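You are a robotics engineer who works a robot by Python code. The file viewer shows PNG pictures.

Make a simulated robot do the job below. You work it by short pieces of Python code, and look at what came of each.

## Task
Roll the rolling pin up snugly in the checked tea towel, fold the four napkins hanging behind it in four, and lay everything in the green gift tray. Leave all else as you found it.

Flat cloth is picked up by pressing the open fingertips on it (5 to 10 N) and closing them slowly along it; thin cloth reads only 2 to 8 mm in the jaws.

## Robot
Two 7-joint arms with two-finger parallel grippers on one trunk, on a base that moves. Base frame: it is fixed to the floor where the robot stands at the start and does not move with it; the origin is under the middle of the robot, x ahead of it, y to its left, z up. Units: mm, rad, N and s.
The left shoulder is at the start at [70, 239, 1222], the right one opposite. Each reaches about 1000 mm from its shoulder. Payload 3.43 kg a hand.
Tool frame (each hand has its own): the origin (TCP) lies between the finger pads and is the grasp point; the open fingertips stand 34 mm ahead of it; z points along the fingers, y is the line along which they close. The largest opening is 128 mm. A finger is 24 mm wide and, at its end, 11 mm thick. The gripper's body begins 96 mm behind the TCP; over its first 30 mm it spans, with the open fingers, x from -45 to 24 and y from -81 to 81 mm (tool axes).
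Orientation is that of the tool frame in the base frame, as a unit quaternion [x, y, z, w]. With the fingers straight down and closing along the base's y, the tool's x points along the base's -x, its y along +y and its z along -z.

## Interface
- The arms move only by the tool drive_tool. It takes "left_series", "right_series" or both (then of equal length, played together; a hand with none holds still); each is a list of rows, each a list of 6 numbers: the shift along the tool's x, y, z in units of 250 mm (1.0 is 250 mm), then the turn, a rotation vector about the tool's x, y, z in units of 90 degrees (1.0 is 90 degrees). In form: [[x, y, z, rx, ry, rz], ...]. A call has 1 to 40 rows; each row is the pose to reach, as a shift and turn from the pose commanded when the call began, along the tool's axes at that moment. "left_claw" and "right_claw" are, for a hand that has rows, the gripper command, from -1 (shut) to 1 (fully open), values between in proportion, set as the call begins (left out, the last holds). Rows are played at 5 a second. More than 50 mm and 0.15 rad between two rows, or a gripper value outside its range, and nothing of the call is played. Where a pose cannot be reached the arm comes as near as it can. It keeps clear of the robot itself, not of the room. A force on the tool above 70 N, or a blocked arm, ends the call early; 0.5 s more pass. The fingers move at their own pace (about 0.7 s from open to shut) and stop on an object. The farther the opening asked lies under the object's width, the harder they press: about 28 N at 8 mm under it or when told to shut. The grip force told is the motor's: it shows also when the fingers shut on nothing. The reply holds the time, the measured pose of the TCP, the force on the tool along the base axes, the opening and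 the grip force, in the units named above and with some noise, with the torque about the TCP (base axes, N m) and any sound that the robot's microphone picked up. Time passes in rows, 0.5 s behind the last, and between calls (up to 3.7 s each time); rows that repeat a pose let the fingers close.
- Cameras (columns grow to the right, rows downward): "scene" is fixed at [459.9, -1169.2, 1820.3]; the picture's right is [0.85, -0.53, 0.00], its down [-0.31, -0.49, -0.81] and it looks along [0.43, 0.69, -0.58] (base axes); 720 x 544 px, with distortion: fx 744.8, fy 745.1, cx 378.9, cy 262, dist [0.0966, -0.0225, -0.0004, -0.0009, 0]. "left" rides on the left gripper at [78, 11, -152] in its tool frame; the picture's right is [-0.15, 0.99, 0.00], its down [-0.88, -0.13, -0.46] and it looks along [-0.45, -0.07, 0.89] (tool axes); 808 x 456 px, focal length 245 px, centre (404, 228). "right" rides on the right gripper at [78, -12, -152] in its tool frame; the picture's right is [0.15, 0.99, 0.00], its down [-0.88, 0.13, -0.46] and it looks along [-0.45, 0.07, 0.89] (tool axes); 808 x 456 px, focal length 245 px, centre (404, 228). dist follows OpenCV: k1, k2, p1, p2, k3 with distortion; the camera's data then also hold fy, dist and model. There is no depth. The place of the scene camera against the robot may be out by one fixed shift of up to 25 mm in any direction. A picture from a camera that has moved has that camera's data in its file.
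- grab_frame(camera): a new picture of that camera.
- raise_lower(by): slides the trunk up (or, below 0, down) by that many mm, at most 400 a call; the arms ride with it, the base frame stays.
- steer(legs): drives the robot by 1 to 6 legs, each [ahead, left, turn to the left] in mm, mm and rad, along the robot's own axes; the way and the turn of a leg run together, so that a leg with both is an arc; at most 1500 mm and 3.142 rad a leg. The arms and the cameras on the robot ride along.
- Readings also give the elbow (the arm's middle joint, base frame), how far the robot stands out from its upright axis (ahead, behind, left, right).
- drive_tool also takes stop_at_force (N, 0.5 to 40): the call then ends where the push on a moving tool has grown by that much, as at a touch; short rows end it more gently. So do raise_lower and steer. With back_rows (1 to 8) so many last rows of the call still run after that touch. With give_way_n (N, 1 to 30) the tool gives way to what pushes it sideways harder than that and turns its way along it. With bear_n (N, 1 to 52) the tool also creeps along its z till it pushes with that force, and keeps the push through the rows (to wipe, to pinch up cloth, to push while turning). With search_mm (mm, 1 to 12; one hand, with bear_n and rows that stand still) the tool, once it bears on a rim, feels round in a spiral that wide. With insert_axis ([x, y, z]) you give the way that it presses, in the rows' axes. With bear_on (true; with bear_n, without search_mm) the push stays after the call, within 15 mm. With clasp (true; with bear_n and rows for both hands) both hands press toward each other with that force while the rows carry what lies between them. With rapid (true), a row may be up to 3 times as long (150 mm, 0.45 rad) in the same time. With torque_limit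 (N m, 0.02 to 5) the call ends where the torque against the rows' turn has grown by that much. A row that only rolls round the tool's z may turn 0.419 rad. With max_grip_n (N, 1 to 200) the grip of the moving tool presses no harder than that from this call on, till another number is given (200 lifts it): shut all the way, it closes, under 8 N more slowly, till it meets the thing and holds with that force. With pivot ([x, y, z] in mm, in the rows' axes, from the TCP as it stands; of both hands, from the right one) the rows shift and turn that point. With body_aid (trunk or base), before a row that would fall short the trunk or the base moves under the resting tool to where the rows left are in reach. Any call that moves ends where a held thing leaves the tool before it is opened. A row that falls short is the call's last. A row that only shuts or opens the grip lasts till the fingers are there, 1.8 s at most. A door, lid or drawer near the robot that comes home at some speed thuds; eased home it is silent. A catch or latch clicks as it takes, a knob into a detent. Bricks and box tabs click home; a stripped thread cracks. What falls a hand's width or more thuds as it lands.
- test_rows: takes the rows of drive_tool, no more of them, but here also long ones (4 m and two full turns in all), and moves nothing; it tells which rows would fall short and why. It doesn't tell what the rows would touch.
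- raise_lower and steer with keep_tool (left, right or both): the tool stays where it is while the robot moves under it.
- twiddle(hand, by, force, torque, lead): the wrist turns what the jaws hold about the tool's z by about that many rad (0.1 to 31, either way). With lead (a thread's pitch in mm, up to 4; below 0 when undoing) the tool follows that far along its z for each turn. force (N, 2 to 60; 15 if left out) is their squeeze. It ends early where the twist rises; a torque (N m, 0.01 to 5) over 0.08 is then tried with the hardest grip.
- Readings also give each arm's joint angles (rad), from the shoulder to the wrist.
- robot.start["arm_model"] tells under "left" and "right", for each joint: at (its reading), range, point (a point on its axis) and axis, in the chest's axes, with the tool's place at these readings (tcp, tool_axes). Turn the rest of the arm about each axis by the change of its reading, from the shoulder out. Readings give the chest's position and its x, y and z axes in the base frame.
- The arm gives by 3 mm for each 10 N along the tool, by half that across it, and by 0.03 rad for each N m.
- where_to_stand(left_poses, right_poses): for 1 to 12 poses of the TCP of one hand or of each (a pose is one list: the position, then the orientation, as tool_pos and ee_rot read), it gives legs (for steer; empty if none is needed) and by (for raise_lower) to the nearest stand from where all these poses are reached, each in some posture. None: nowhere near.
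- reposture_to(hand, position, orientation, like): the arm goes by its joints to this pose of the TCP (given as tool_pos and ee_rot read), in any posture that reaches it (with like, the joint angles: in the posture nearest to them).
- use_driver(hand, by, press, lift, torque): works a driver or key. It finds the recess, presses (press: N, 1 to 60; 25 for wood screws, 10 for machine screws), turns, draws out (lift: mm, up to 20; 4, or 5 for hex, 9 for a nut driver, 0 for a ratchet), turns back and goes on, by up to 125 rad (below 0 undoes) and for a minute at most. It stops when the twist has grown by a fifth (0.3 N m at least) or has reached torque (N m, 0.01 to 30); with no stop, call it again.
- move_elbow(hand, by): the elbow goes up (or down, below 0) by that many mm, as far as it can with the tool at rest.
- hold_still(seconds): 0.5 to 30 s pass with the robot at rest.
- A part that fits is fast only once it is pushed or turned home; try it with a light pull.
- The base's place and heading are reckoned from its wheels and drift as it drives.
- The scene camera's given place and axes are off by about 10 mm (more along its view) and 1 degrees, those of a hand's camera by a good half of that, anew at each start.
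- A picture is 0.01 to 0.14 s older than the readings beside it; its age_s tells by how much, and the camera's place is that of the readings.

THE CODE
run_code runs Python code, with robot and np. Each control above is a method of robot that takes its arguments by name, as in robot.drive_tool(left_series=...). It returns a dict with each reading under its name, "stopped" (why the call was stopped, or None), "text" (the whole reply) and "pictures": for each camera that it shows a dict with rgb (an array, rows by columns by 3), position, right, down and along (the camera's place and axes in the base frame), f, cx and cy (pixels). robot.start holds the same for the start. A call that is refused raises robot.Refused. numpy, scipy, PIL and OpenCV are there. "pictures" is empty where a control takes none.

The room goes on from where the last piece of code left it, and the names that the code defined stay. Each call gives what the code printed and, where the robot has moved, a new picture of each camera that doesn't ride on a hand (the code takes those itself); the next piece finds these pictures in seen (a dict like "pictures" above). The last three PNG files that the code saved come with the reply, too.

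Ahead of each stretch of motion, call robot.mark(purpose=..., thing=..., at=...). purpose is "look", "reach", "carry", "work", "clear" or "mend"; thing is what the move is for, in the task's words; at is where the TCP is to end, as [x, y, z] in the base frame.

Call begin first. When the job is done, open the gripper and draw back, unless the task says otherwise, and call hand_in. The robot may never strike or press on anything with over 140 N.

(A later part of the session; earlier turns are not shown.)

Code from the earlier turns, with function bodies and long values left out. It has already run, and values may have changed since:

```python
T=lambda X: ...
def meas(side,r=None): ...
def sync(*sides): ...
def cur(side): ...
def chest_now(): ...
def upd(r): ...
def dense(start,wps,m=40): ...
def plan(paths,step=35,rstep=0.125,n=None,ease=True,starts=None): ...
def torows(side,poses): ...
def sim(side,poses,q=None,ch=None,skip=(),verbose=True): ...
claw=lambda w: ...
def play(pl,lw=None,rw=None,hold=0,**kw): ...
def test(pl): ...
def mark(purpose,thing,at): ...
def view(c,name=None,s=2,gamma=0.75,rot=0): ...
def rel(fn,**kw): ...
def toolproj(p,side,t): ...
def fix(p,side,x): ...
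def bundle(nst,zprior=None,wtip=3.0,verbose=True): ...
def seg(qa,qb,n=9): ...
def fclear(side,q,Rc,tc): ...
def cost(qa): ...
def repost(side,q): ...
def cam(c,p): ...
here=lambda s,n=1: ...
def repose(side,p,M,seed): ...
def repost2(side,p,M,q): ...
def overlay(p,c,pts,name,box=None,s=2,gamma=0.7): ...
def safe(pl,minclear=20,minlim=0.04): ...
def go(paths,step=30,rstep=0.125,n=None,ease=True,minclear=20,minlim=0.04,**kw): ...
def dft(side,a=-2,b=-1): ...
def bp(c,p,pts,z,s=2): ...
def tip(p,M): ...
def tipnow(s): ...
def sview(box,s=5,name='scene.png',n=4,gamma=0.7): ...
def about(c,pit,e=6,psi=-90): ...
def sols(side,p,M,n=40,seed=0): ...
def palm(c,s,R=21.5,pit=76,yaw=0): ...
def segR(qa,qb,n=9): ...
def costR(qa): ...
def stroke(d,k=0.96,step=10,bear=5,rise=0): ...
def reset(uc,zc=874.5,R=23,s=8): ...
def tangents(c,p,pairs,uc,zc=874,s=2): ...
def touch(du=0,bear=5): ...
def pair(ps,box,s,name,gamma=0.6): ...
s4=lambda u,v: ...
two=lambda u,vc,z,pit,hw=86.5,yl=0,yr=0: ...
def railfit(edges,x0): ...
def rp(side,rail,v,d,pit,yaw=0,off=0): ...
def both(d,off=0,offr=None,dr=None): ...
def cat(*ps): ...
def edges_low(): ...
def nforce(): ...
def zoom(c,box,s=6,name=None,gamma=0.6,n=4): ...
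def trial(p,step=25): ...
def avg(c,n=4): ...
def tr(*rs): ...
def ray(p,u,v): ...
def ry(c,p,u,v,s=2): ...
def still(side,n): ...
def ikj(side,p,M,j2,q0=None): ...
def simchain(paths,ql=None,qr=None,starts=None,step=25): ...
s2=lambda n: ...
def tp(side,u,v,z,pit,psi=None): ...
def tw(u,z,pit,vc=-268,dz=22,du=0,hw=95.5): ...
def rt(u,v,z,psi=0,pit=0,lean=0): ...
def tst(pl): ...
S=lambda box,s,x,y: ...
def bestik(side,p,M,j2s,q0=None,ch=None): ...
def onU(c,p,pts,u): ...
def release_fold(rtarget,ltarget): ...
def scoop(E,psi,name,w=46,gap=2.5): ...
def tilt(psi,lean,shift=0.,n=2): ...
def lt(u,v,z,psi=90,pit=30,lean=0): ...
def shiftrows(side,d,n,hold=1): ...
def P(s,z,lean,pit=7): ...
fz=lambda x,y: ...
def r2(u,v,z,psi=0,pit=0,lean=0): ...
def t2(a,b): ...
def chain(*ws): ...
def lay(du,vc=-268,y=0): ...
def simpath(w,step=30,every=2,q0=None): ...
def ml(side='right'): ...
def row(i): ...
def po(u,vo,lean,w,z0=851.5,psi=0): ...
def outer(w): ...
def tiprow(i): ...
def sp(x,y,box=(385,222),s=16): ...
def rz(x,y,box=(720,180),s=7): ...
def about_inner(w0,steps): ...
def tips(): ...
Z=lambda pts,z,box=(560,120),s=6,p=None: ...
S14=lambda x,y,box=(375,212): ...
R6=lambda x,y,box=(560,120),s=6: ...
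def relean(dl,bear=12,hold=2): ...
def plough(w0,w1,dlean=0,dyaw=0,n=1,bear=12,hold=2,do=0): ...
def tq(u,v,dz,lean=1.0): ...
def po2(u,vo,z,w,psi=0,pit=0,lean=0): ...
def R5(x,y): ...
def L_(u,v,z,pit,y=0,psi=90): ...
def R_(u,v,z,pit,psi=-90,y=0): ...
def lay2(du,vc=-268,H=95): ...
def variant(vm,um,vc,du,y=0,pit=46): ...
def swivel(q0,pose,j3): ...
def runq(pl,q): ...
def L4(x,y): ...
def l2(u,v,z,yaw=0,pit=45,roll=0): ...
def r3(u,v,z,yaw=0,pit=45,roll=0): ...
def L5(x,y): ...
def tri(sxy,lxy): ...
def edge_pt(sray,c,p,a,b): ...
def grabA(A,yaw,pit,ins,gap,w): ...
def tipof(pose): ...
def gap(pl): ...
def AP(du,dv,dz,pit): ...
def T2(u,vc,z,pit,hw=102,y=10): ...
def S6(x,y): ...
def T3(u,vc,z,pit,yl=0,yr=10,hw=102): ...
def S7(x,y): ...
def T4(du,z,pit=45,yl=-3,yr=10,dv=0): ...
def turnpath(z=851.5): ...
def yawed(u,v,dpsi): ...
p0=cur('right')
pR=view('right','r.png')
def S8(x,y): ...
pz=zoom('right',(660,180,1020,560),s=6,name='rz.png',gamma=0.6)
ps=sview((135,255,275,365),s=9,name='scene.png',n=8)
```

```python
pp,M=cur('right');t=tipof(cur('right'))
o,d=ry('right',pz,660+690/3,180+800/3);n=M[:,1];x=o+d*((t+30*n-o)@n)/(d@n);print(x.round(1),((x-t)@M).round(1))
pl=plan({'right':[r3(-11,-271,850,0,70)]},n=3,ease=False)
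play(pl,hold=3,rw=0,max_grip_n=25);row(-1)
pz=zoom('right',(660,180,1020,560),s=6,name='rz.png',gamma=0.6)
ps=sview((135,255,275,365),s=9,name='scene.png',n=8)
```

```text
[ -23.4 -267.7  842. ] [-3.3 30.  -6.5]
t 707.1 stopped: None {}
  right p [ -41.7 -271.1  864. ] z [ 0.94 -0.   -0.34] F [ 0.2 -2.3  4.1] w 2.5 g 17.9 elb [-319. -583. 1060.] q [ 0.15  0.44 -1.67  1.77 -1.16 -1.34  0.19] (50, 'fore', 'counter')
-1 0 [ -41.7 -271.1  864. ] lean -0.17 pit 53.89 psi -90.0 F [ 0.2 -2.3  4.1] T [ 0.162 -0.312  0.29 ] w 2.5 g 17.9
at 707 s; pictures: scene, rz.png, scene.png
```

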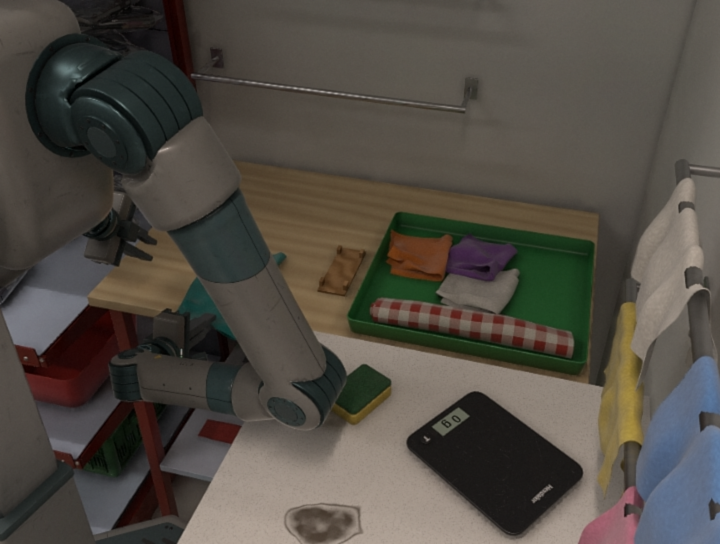

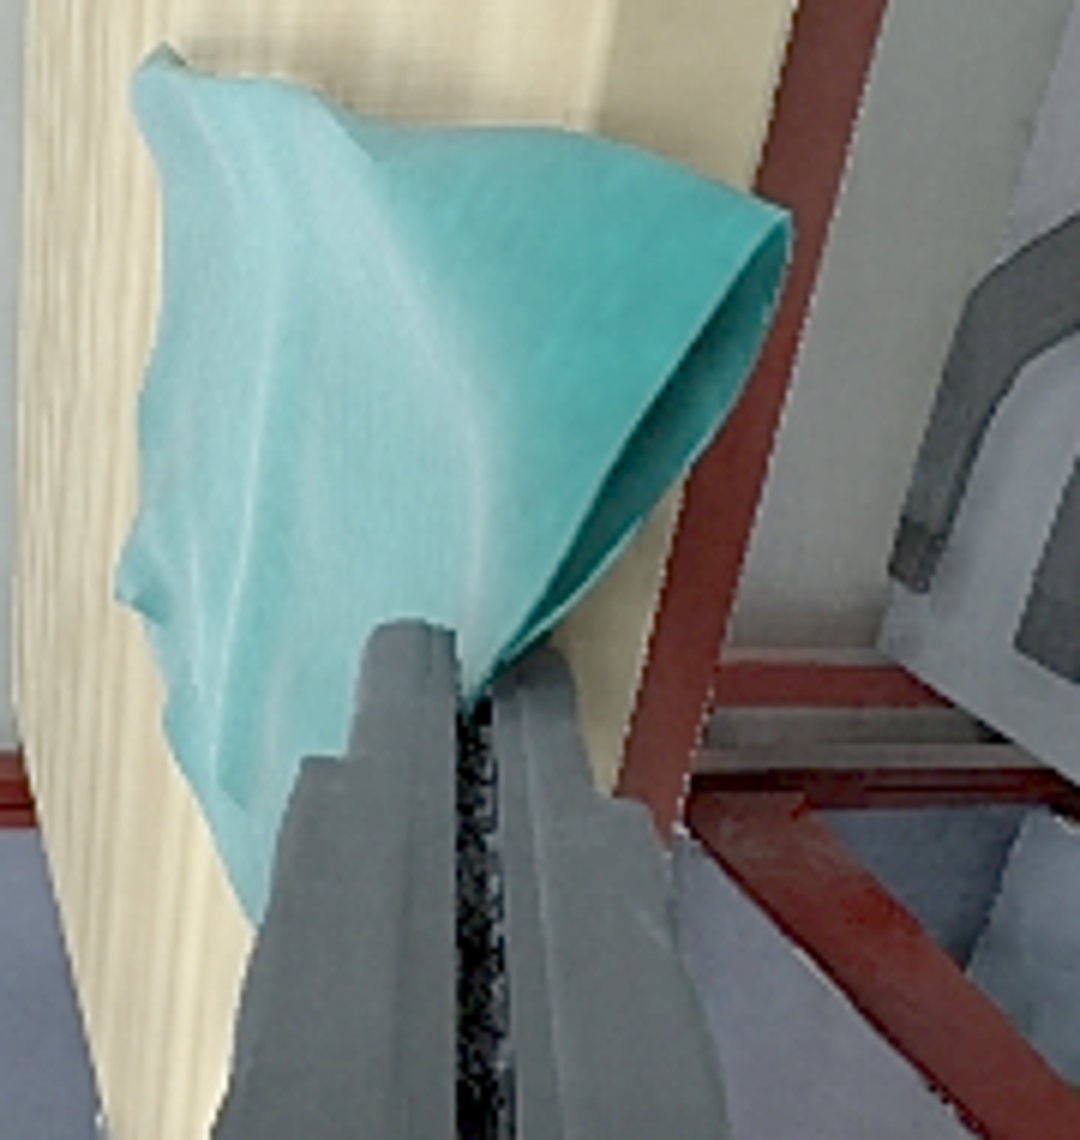

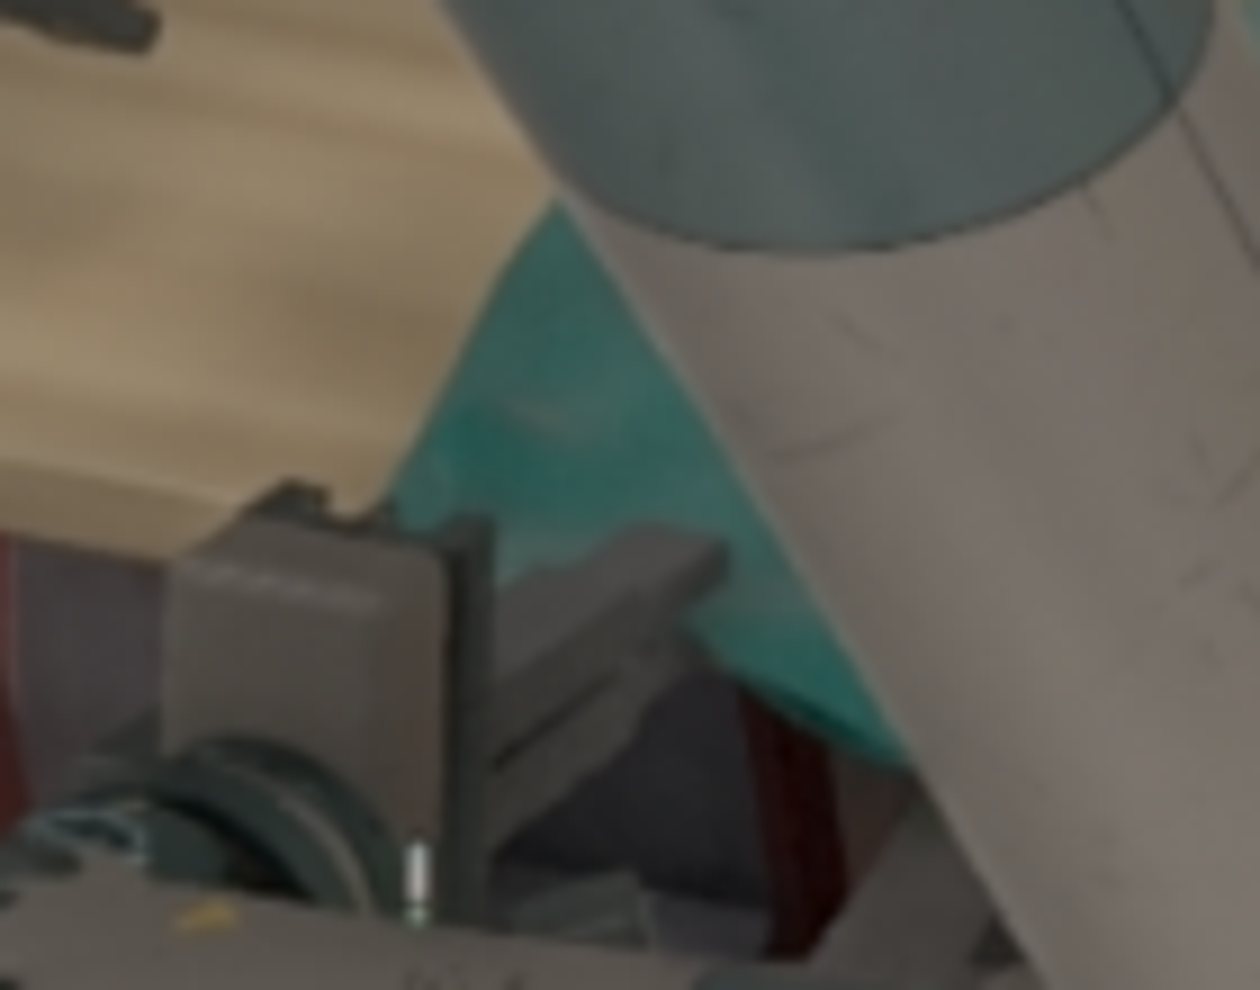

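```python
sync('right')
c1={'right':[r3(-8,-271,875,0,68),r3(70,-275,985,0,55),r3(190,-300,1115,0,42),r3(200,-420,1155,0,36),r3(160,-600,1150,0,30)]}
c2={'right':[r3(125,-632,1120,0,28),r3(135,-632,1098,0,28),r3(270,-632,985,0,30),r3(220,-632,925,0,30),r3(145,-632,880,0,28)]}
pl=plan(c1,step=30);print(safe(pl,15))
pl=plan(chain(c1,c2),step=35);print(safe(pl,0))
for k in (1,3): sim('right',plan({'right':c1['right']+c2['right'][:k]},step=35)['right'],skip=('napk',))
```

```text
sim right 24 q [ 0.68  0.92 -0.62  2.19  0.9  -1.57 -0.92] elb [-231. -784. 1262.] err 0.0 lim 0.18 (54, 'up', 'rwall')
True
 sim right 32 q [ 0.31  0.83 -0.72  1.77  0.61 -1.02 -1.1 ] elb [-298. -739. 1175.] err 0.0 lim 0.18 (37, 'up', 'rwall')
True
 sim right 22 q [ 0.55  1.03 -0.58  2.19  0.93 -1.46 -0.96] elb [-281. -802. 1273.] err 0 lim 0.18 (36, 'up', 'rwall')
 sim right 28 q [ 0.62  0.71 -0.73  1.63  0.72 -1.2  -1.2 ] elb [-190. -724. 1197.] err 0 lim 0.18 (39, 'up', 'rwall')
at 707 s; pictures: scene
```

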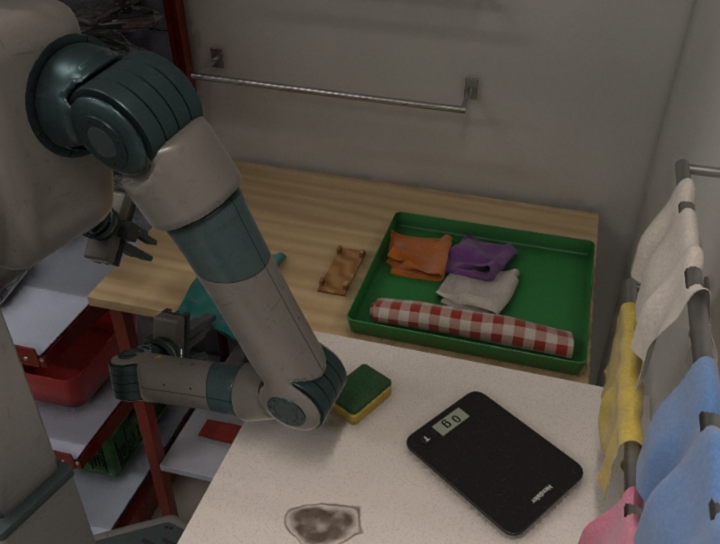

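```python
mark('carry','teal napkin',r3(145,-632,880,0,28)[0])
go({'right':[r3(-10,-271,875,0,68),r3(70,-275,985,0,55),r3(185,-300,1110,0,42),r3(200,-380,1150,0,36)]},step=26,minclear=15)
pR=view('right','r.png')
ps=sview((165,130,385,330),s=6,name='scene.png',n=8)
pl_=view('left','l.png')
```

```text
sim right 18 q [ 0.79  0.43 -0.91  2.25  0.5  -1.86 -0.63] elb [ -88. -637. 1191.] err 0.0 lim 0.15 (58, 'fore', 'counter')
t 711.9 stopped: None {}
  right p [ 181.1 -377.8 1174.5] z [ 0.59  0.   -0.81] F [-0.7 -1.4 -0.1] w 2.3 g 28.3 elb [ -84. -637. 1189.] q [ 0.79  0.42 -0.92  2.26  0.49 -1.87 -0.63] (203, 'up', 'rwall')
at 713 s; pictures: scene, r.png, scene.png, l.png
```

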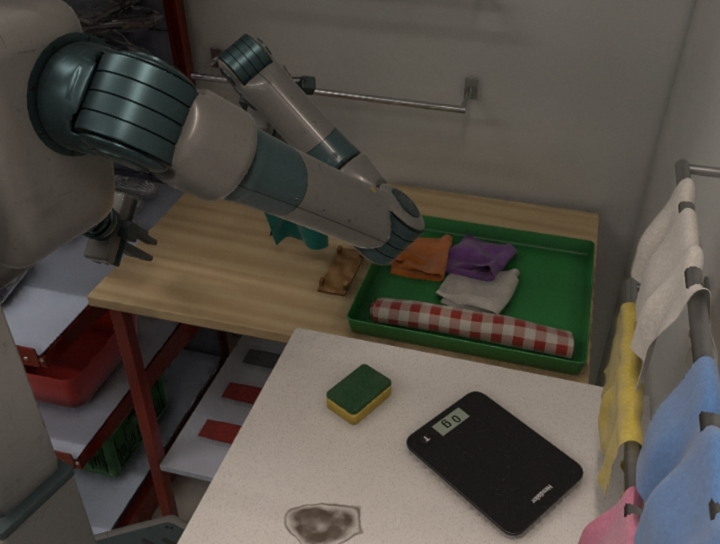

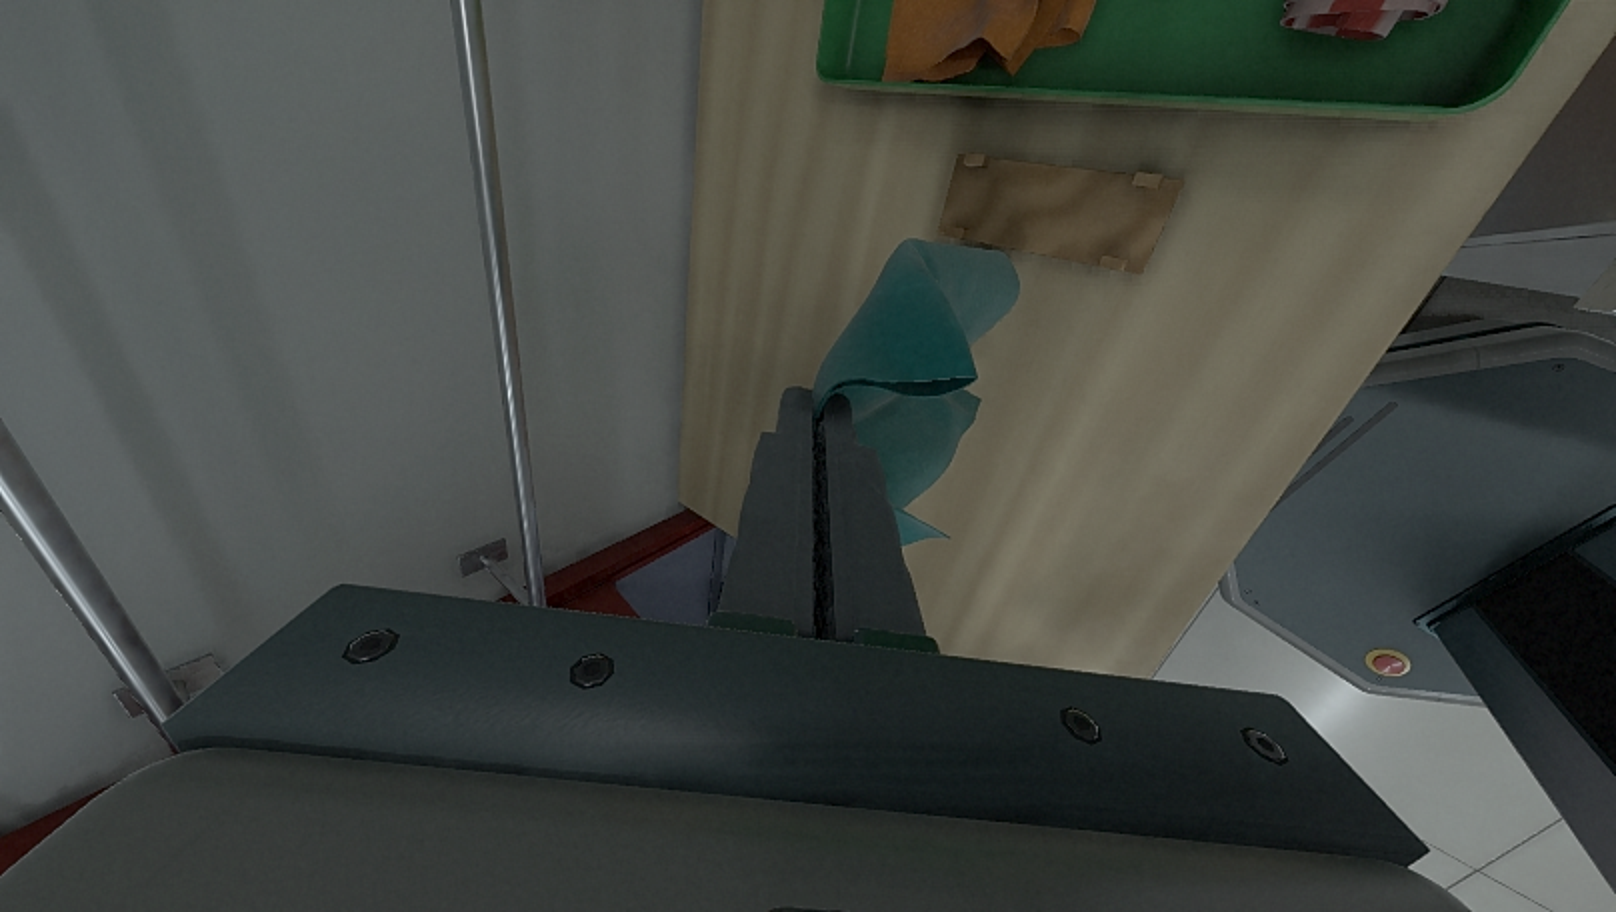

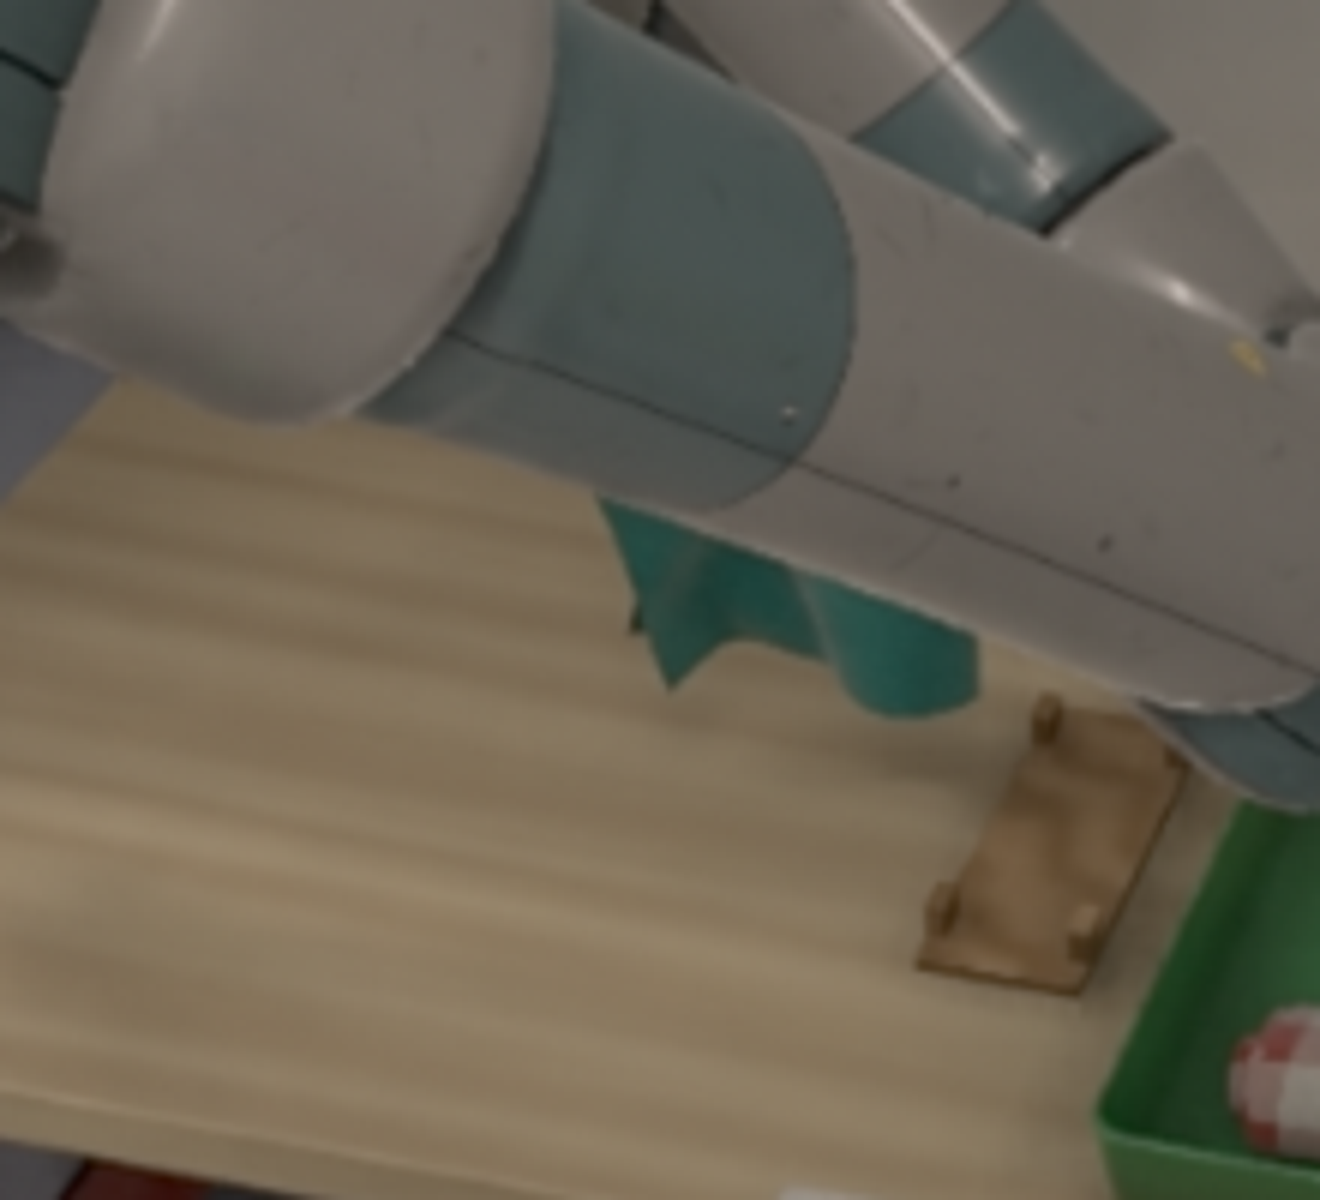

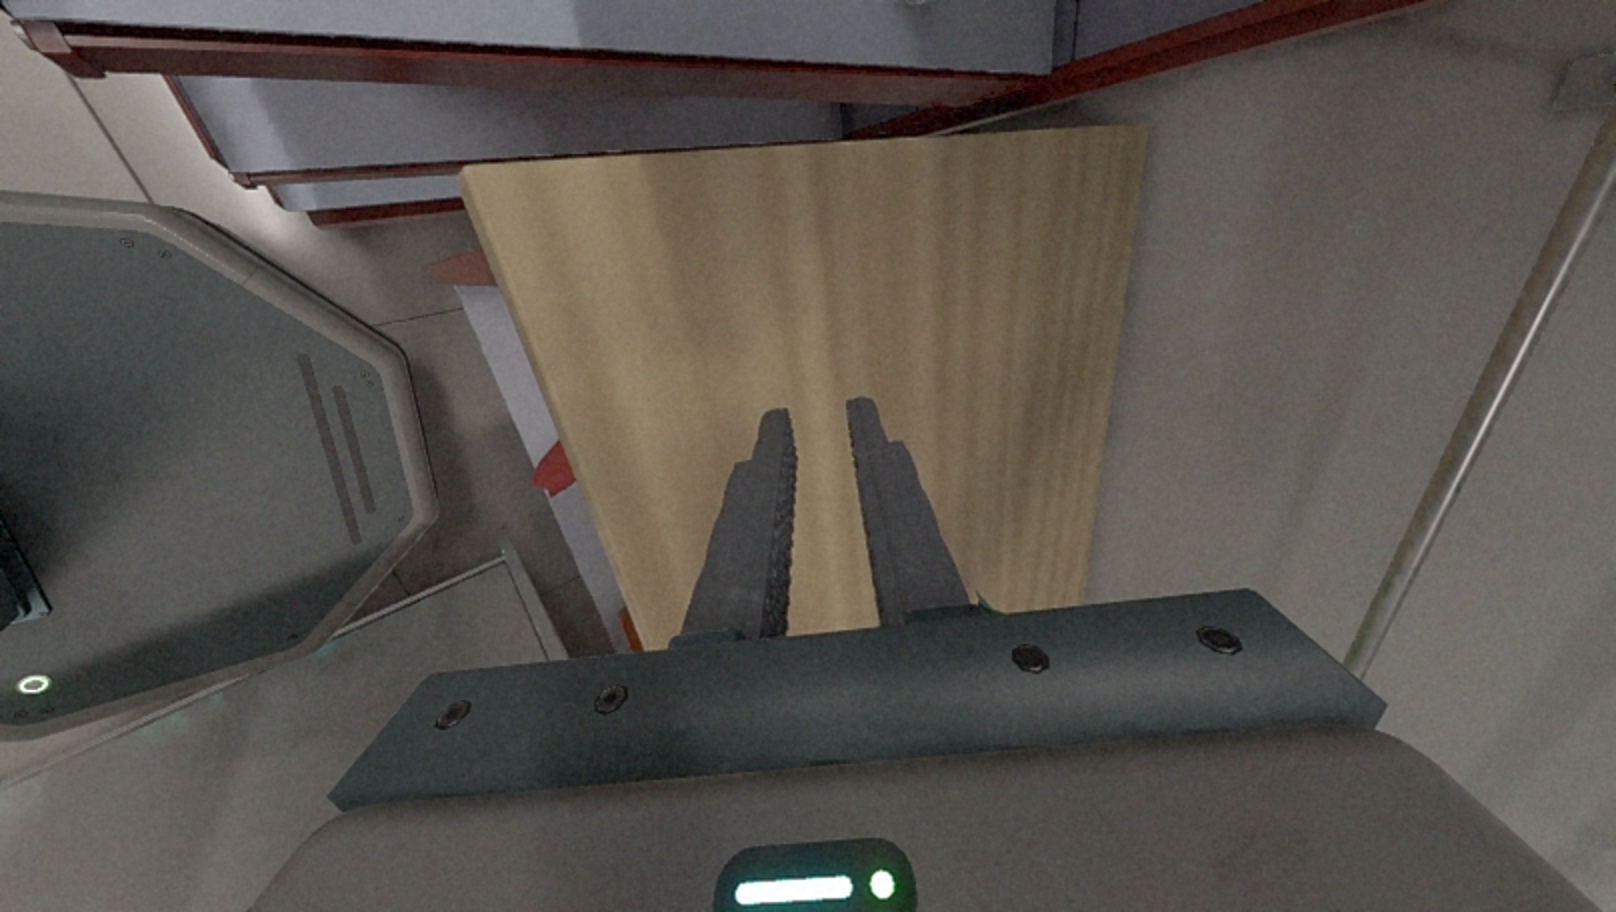

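```python
pz=zoom('right',(780,220,1060,580),s=7,name='rz.png',gamma=0.6)
def S6(x,y): return sp(x,y,(165,130),6)
for nm,s_,r_ in [('C',(672,690),(981,401)),('C2',(672,690),(949,537)),('tube',(900,718),(1020,285)),('tube2',(975,695),(1005,252)),('A',(630,632),(900,508)),('mid',(760,640),(965,435))]:
    print(nm,tr(ry('scene',ps,*S6(*s_),s=1),ry('right',pR,*r_)))
print(tipof(cur('right')),T(meas('right')[0]),cur('right')[0])
print('roll',bp('right',pR,[(1283,22),(1446,5)],884),'rim',bp('right',pR,[(1000,90),(1300,100)],885))
```

```text
C (array([ 199.4, -332.3,  901.9]), [0.1, 0.1])
C2 (array([ 168.7, -300.5,  955.4]), [54.7, 54.7])
tube (array([ 197.9, -421.3,  907.8]), [2.3, 2.3])
tube2 (array([ 215.5, -441.7,  909.5]), [0.8, 0.8])
A (array([ 223.3, -271.8,  928.2]), [41.4, 41.4])
mid (array([ 196.4, -342. ,  937.5]), [26.7, 26.7])
[ 200. -380. 1150.] [ 181.07005777 -377.82843121 1174.5       ] [ 180.01530142 -380.         1177.50657781]
roll [[ 118.5 -576.   884. ]
 [  59.2 -581.1  884. ]] rim [[ 261.  -541.3  885. ]
 [  95.  -542.2  885. ]]
at 713 s; pictures: rz.png
```

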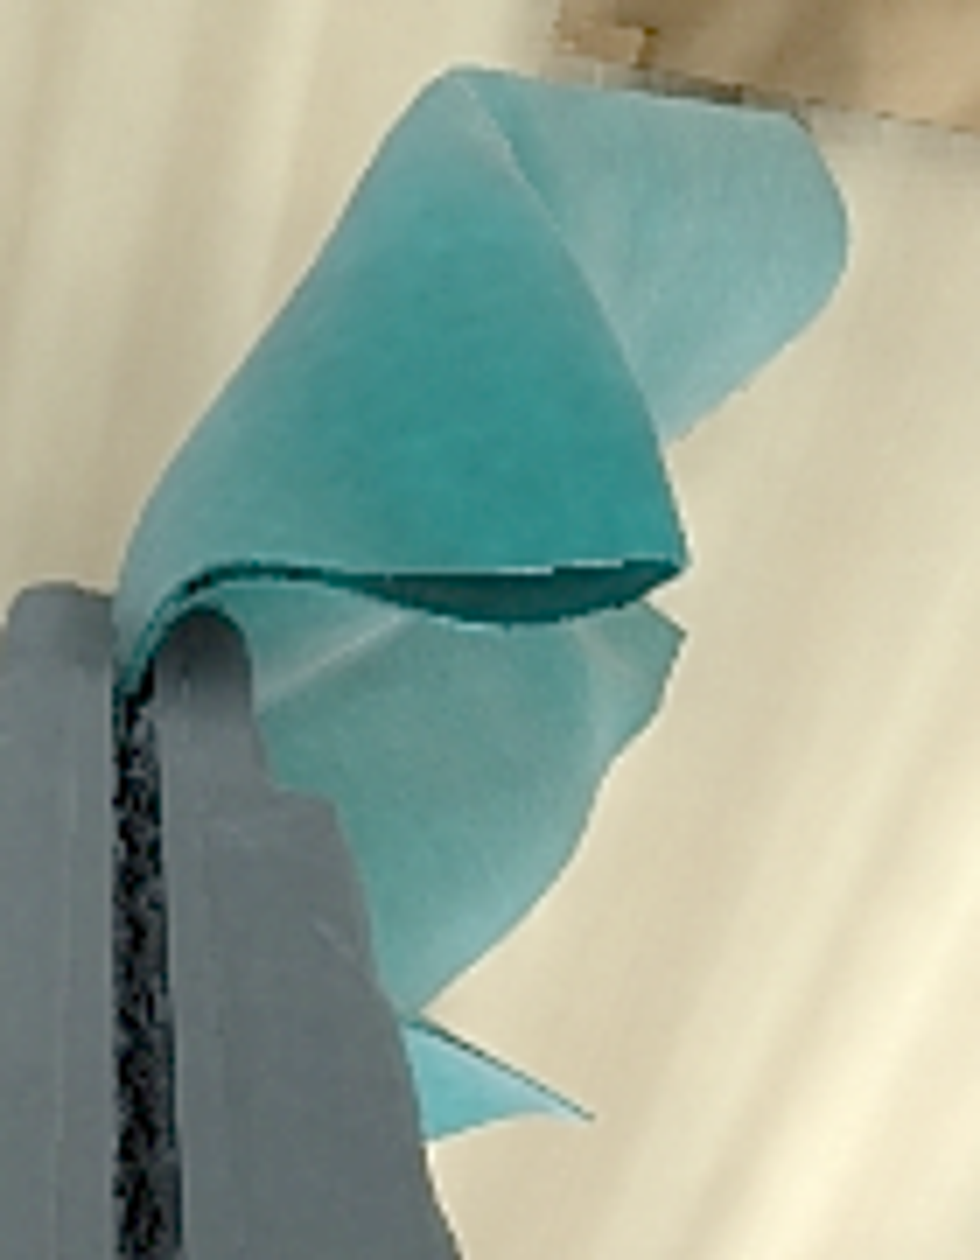

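```python
sync('right')
for pit,yaw in [(28,0),(20,0),(35,0),(20,-8),(28,-10)]:
    c1={'right':[r3(160,-520,1180,yaw/2,32),r3(92,-636,1180,yaw,pit),r3(85,-636,1158,yaw,pit),r3(150,-636,1105,yaw,pit),r3(225,-636,1035,0,30),r3(285,-636,981,0,32)]}
    print(pit,yaw);safe(plan(c1,step=30),15)
```

```text
28 0
 sim right 21 q [ 0.6   0.67 -0.68  1.59  0.69 -1.17 -1.24] elb [-186. -714. 1187.] err 0.0 lim 0.16 (21, 'up', 'rwall')
20 0
 sim right 21 q [ 0.6   0.67 -0.68  1.59  0.69 -1.17 -1.24] elb [-186. -714. 1187.] err 0.0 lim 0.16 (29, 'up', 'rwall')
35 0
 sim right 21 q [ 0.6   0.67 -0.68  1.59  0.69 -1.17 -1.24] elb [-186. -714. 1187.] err 0.0 lim 0.14 (16, 'up', 'rwall')
20 -8
 sim right 20 q [ 0.6   0.67 -0.68  1.59  0.69 -1.17 -1.24] elb [-186. -714. 1187.] err 0.0 lim 0.15 (38, 'up', 'rwall')
28 -10
 sim right 21 q [ 0.6   0.68 -0.69  1.59  0.69 -1.17 -1.24] elb [-186. -715. 1188.] err 0.0 lim 0.14 (32, 'up', 'rwall')
at 713 s; pictures: scene
```

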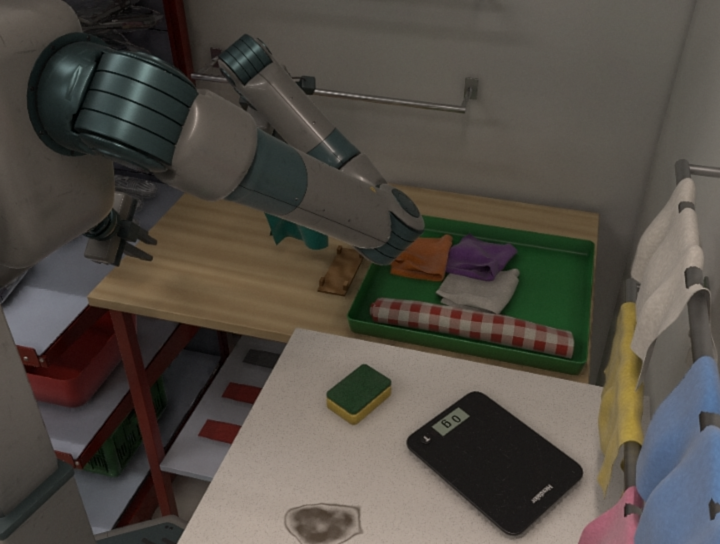

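```python
go({'right':[r3(150,-520,1178,0,28),r3(68,-636,1175,0,20)]},step=26,minclear=15)
pR=view('right','r.png')
ps=sview((335,200,545,360),s=6,name='scene.png',n=8)
```

```text
sim right 13 q [ 0.61  1.07 -0.46  2.29  1.16 -1.72 -0.92] elb [-281. -814. 1298.] err 0.0 lim 0.15 (24, 'up', 'rwall')
t 715.6 stopped: None {}
  right p [  55.4 -636.3 1208.5] z [ 0.34 -0.   -0.94] F [-0.8 -1.8  0.5] w 2.3 g 27.4 elb [-285. -831. 1341.] q [ 0.76  1.17 -0.67  2.31  1.2  -1.6  -0.86] (6, 'up', 'rwall')
at 718 s; pictures: scene, r.png, scene.png
```

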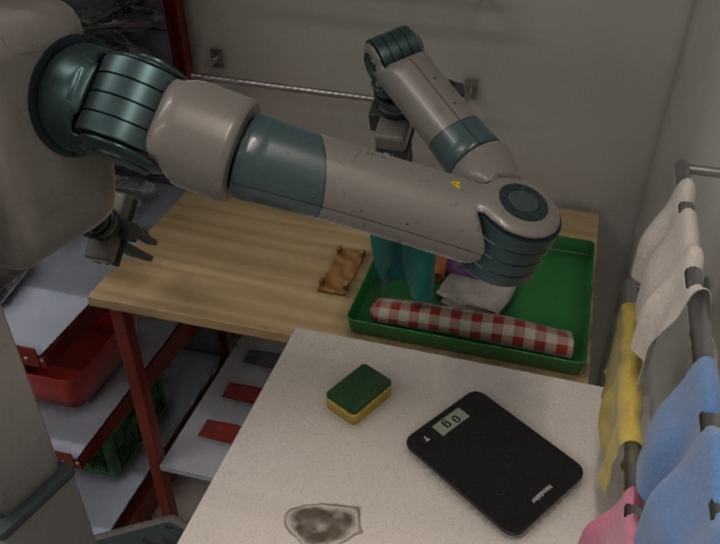

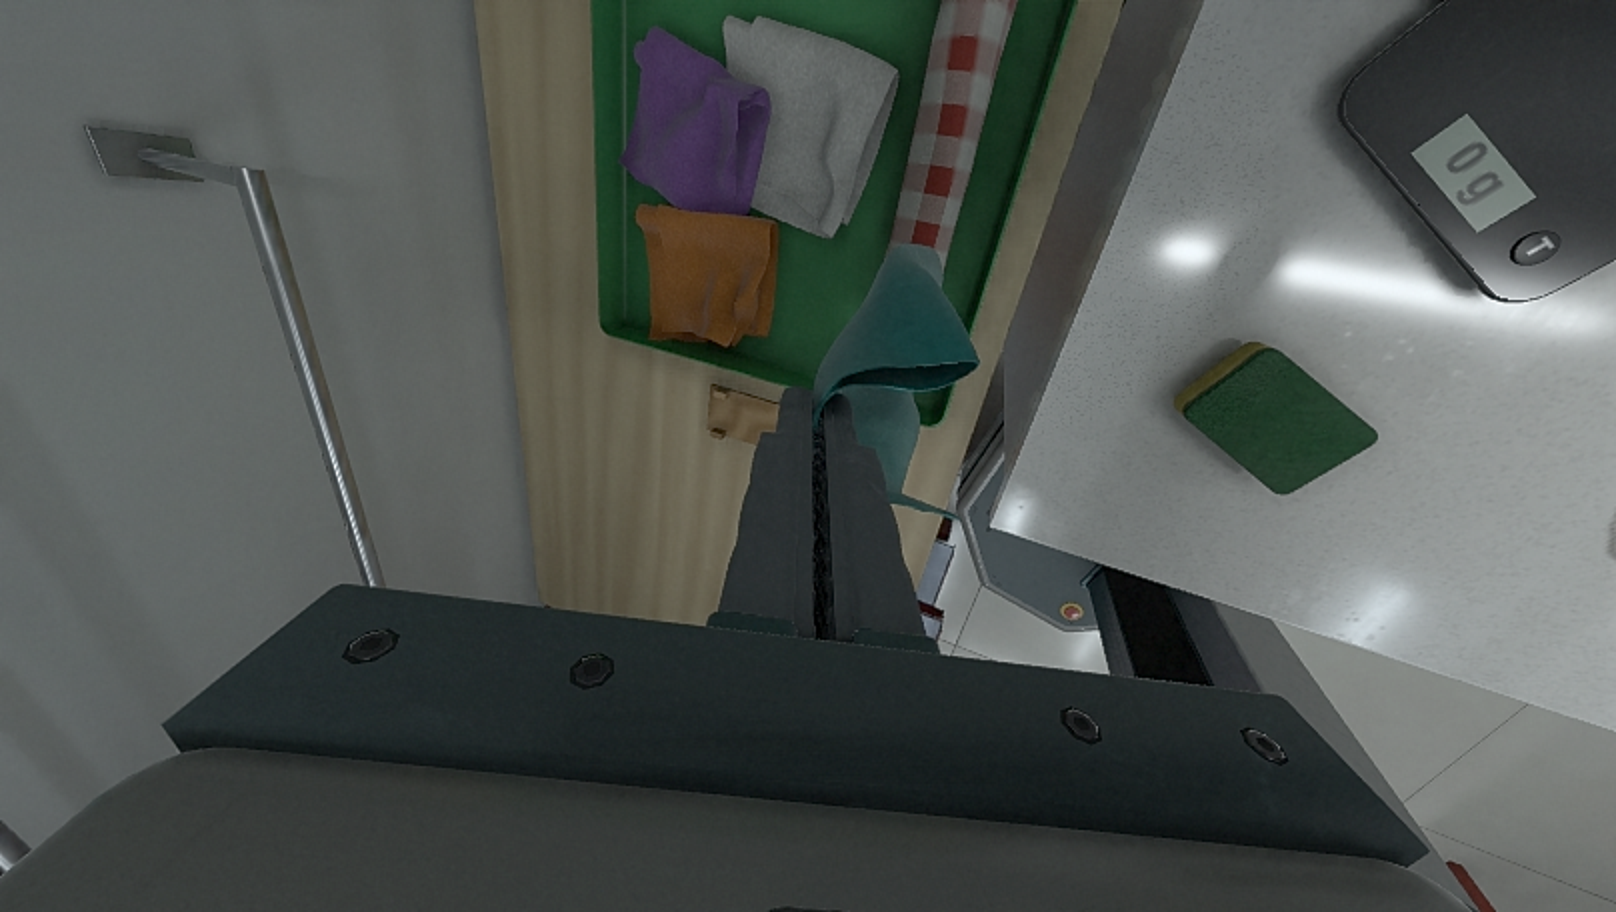

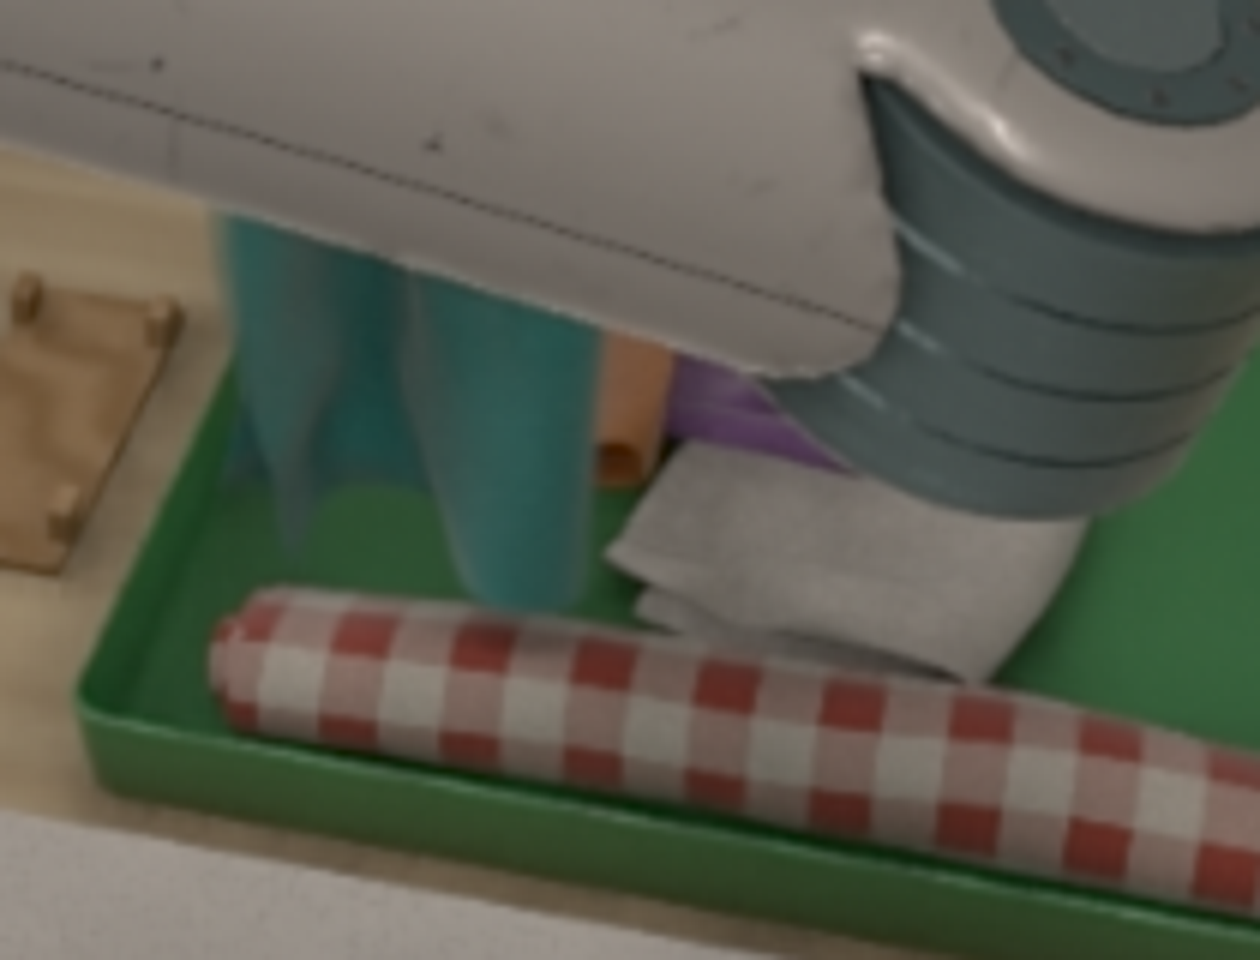

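```python
print('orange near',bp('right',pR,[(778,222),(771,335)],862),'white',bp('right',pR,[(832,236),(750,208)],862),'roll',bp('right',pR,[(897,225),(947,235)],884))
mark('work','teal napkin',r3(145,-636,880,0,28)[0])
c1={'right':[r3(66,-636,1152,0,20),r3(105,-636,1120,0,23),r3(160,-636,1085,0,27),r3(228,-636,1030,0,30),r3(278,-636,985,0,32)]}
go(c1,step=15,minclear=0)
pR=view('right','r.png')
ps=sview((335,200,545,360),s=6,name='scene.png',n=8)
```

```text
orange near [[ 228.3 -690.8  862. ]
 [ 220.7 -581.6  862. ]] white [[ 171.6 -687.7  862. ]
 [ 259.6 -698.3  862. ]] roll [[ 108.5 -706.9  884. ]
 [  65.1 -706.3  884. ]]
 sim right 21 q [ 0.67  0.75 -0.84  1.62  0.74 -1.11 -1.13] elb [-187. -739. 1214.] err 0.0 lim 0.23 (8, 'up', 'rwall')
t 722.7 stopped: None {}
  right p [ 258.6 -637.6 1014.3] z [ 0.53 -0.   -0.85] F [-0.  -1.6  0.9] w 2.3 g 28.1 elb [-190. -742. 1217.] q [ 0.67  0.77 -0.84  1.65  0.74 -1.11 -1.12] (95, 'up', 'rwall')
at 723 s; pictures: scene, r.png, scene.png
```

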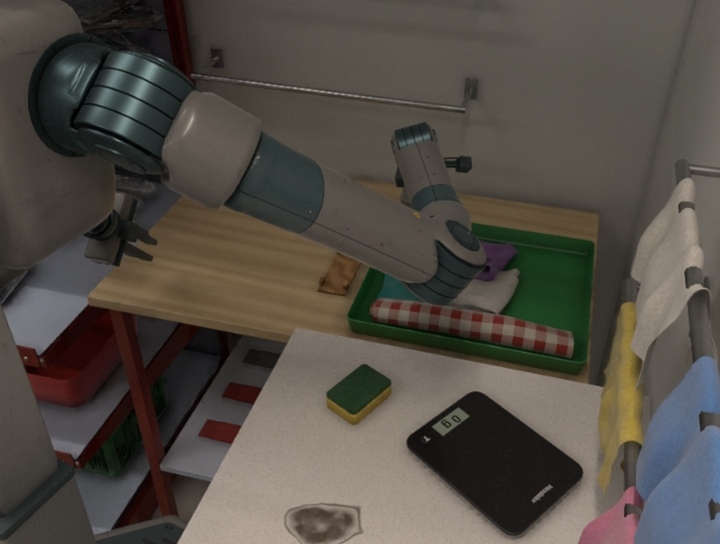

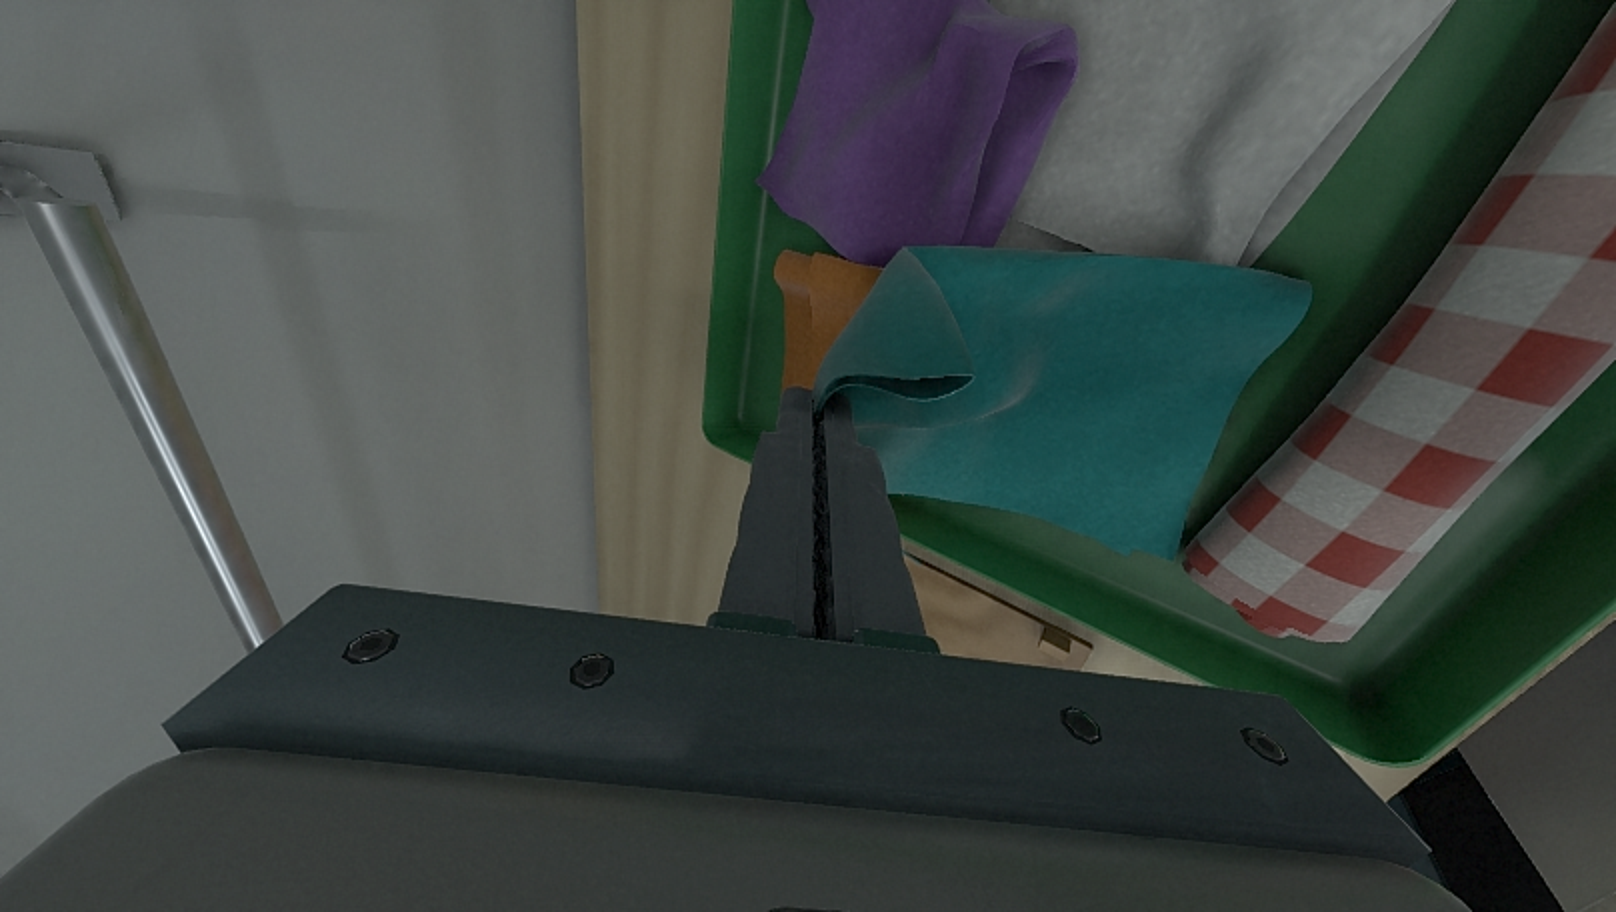

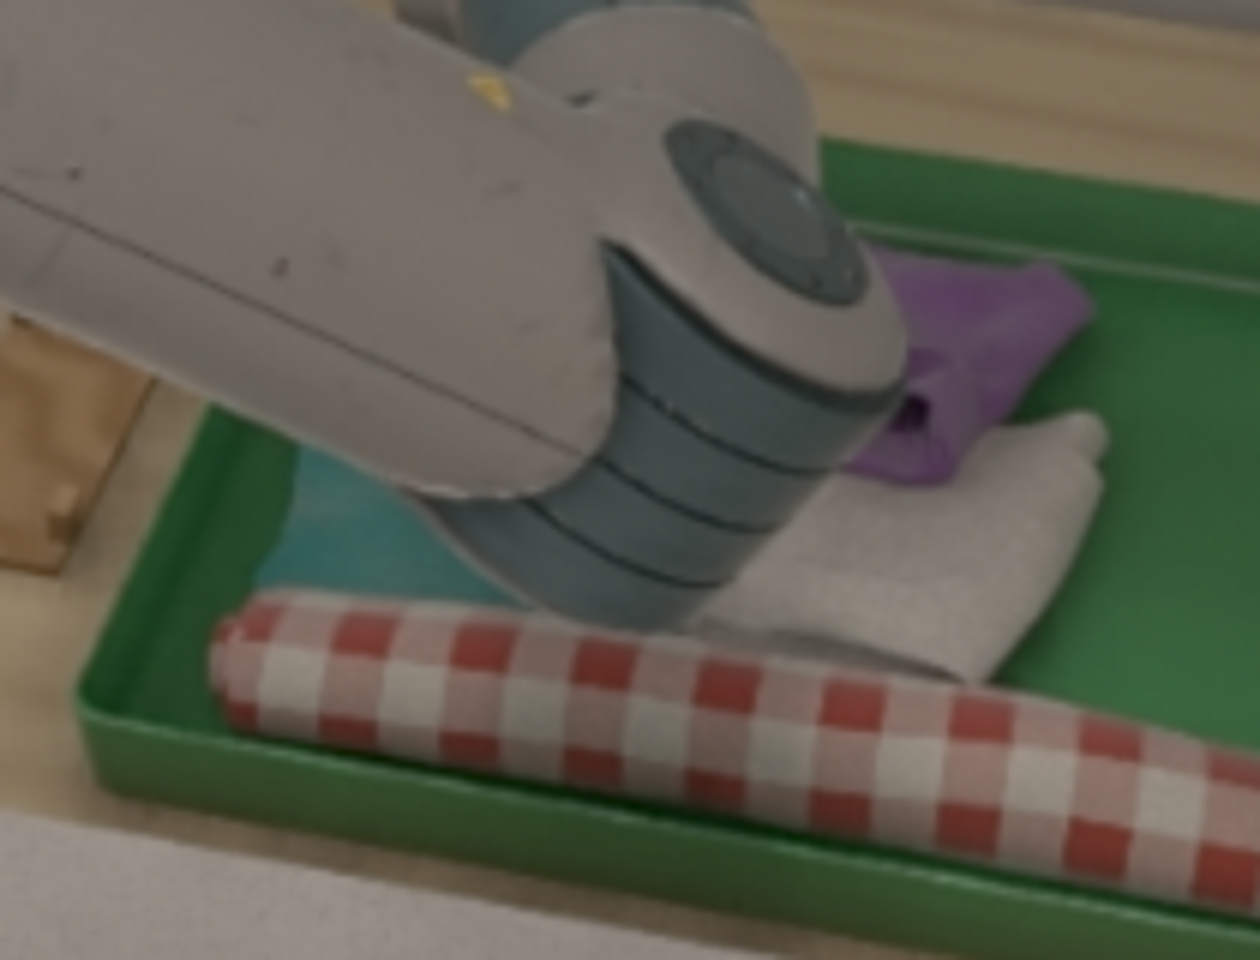

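```python
print('tail',bp('right',pR,[(1172,562),(1200,490),(1250,385),(1135,553),(1040,517)],858),bp('right',pR,[(1311,288)],868))
print('roll far side',bp('right',pR,[(1185,555),(1320,410),(1420,280)],884))
go({'right':[r3(250,-637,962,0,38),r3(205,-638,945,0,45),r3(172,-638,930,0,48)]},step=13,minclear=0)
pR=view('right','r.png')
ps=sview((335,200,545,360),s=6,name='scene.png',n=8)
```

```text
tail [[ 122.6 -578.1  858. ]
 [ 128.6 -619.5  858. ]
 [ 133.2 -672.1  858. ]
 [ 138.6 -574.9  858. ]
 [ 187.6 -573.5  858. ]] [[ 134.5 -713.7  868. ]]
roll far side [[ 126.3 -596.   884. ]
 [ 115.2 -673.1  884. ]
 [ 112.7 -721.6  884. ]]
 sim right 11 q [ 0.19  0.9  -0.69  1.86  0.3  -0.69 -0.87] elb [-338. -753. 1185.] err 0.0 lim 0.66 (63, 'body', 'tray')
t 725.5 stopped: None {}
  right p [ 145.4 -639.3  954.3] z [ 0.74 -0.   -0.67] F [ 0.  -2.3  0. ] w 2.2 g 28.0 elb [-340. -752. 1186.] q [ 0.18  0.9  -0.67  1.87  0.3  -0.7  -0.87] (67, 'body', 'tray')
at 726 s; pictures: scene, r.png, scene.png
```

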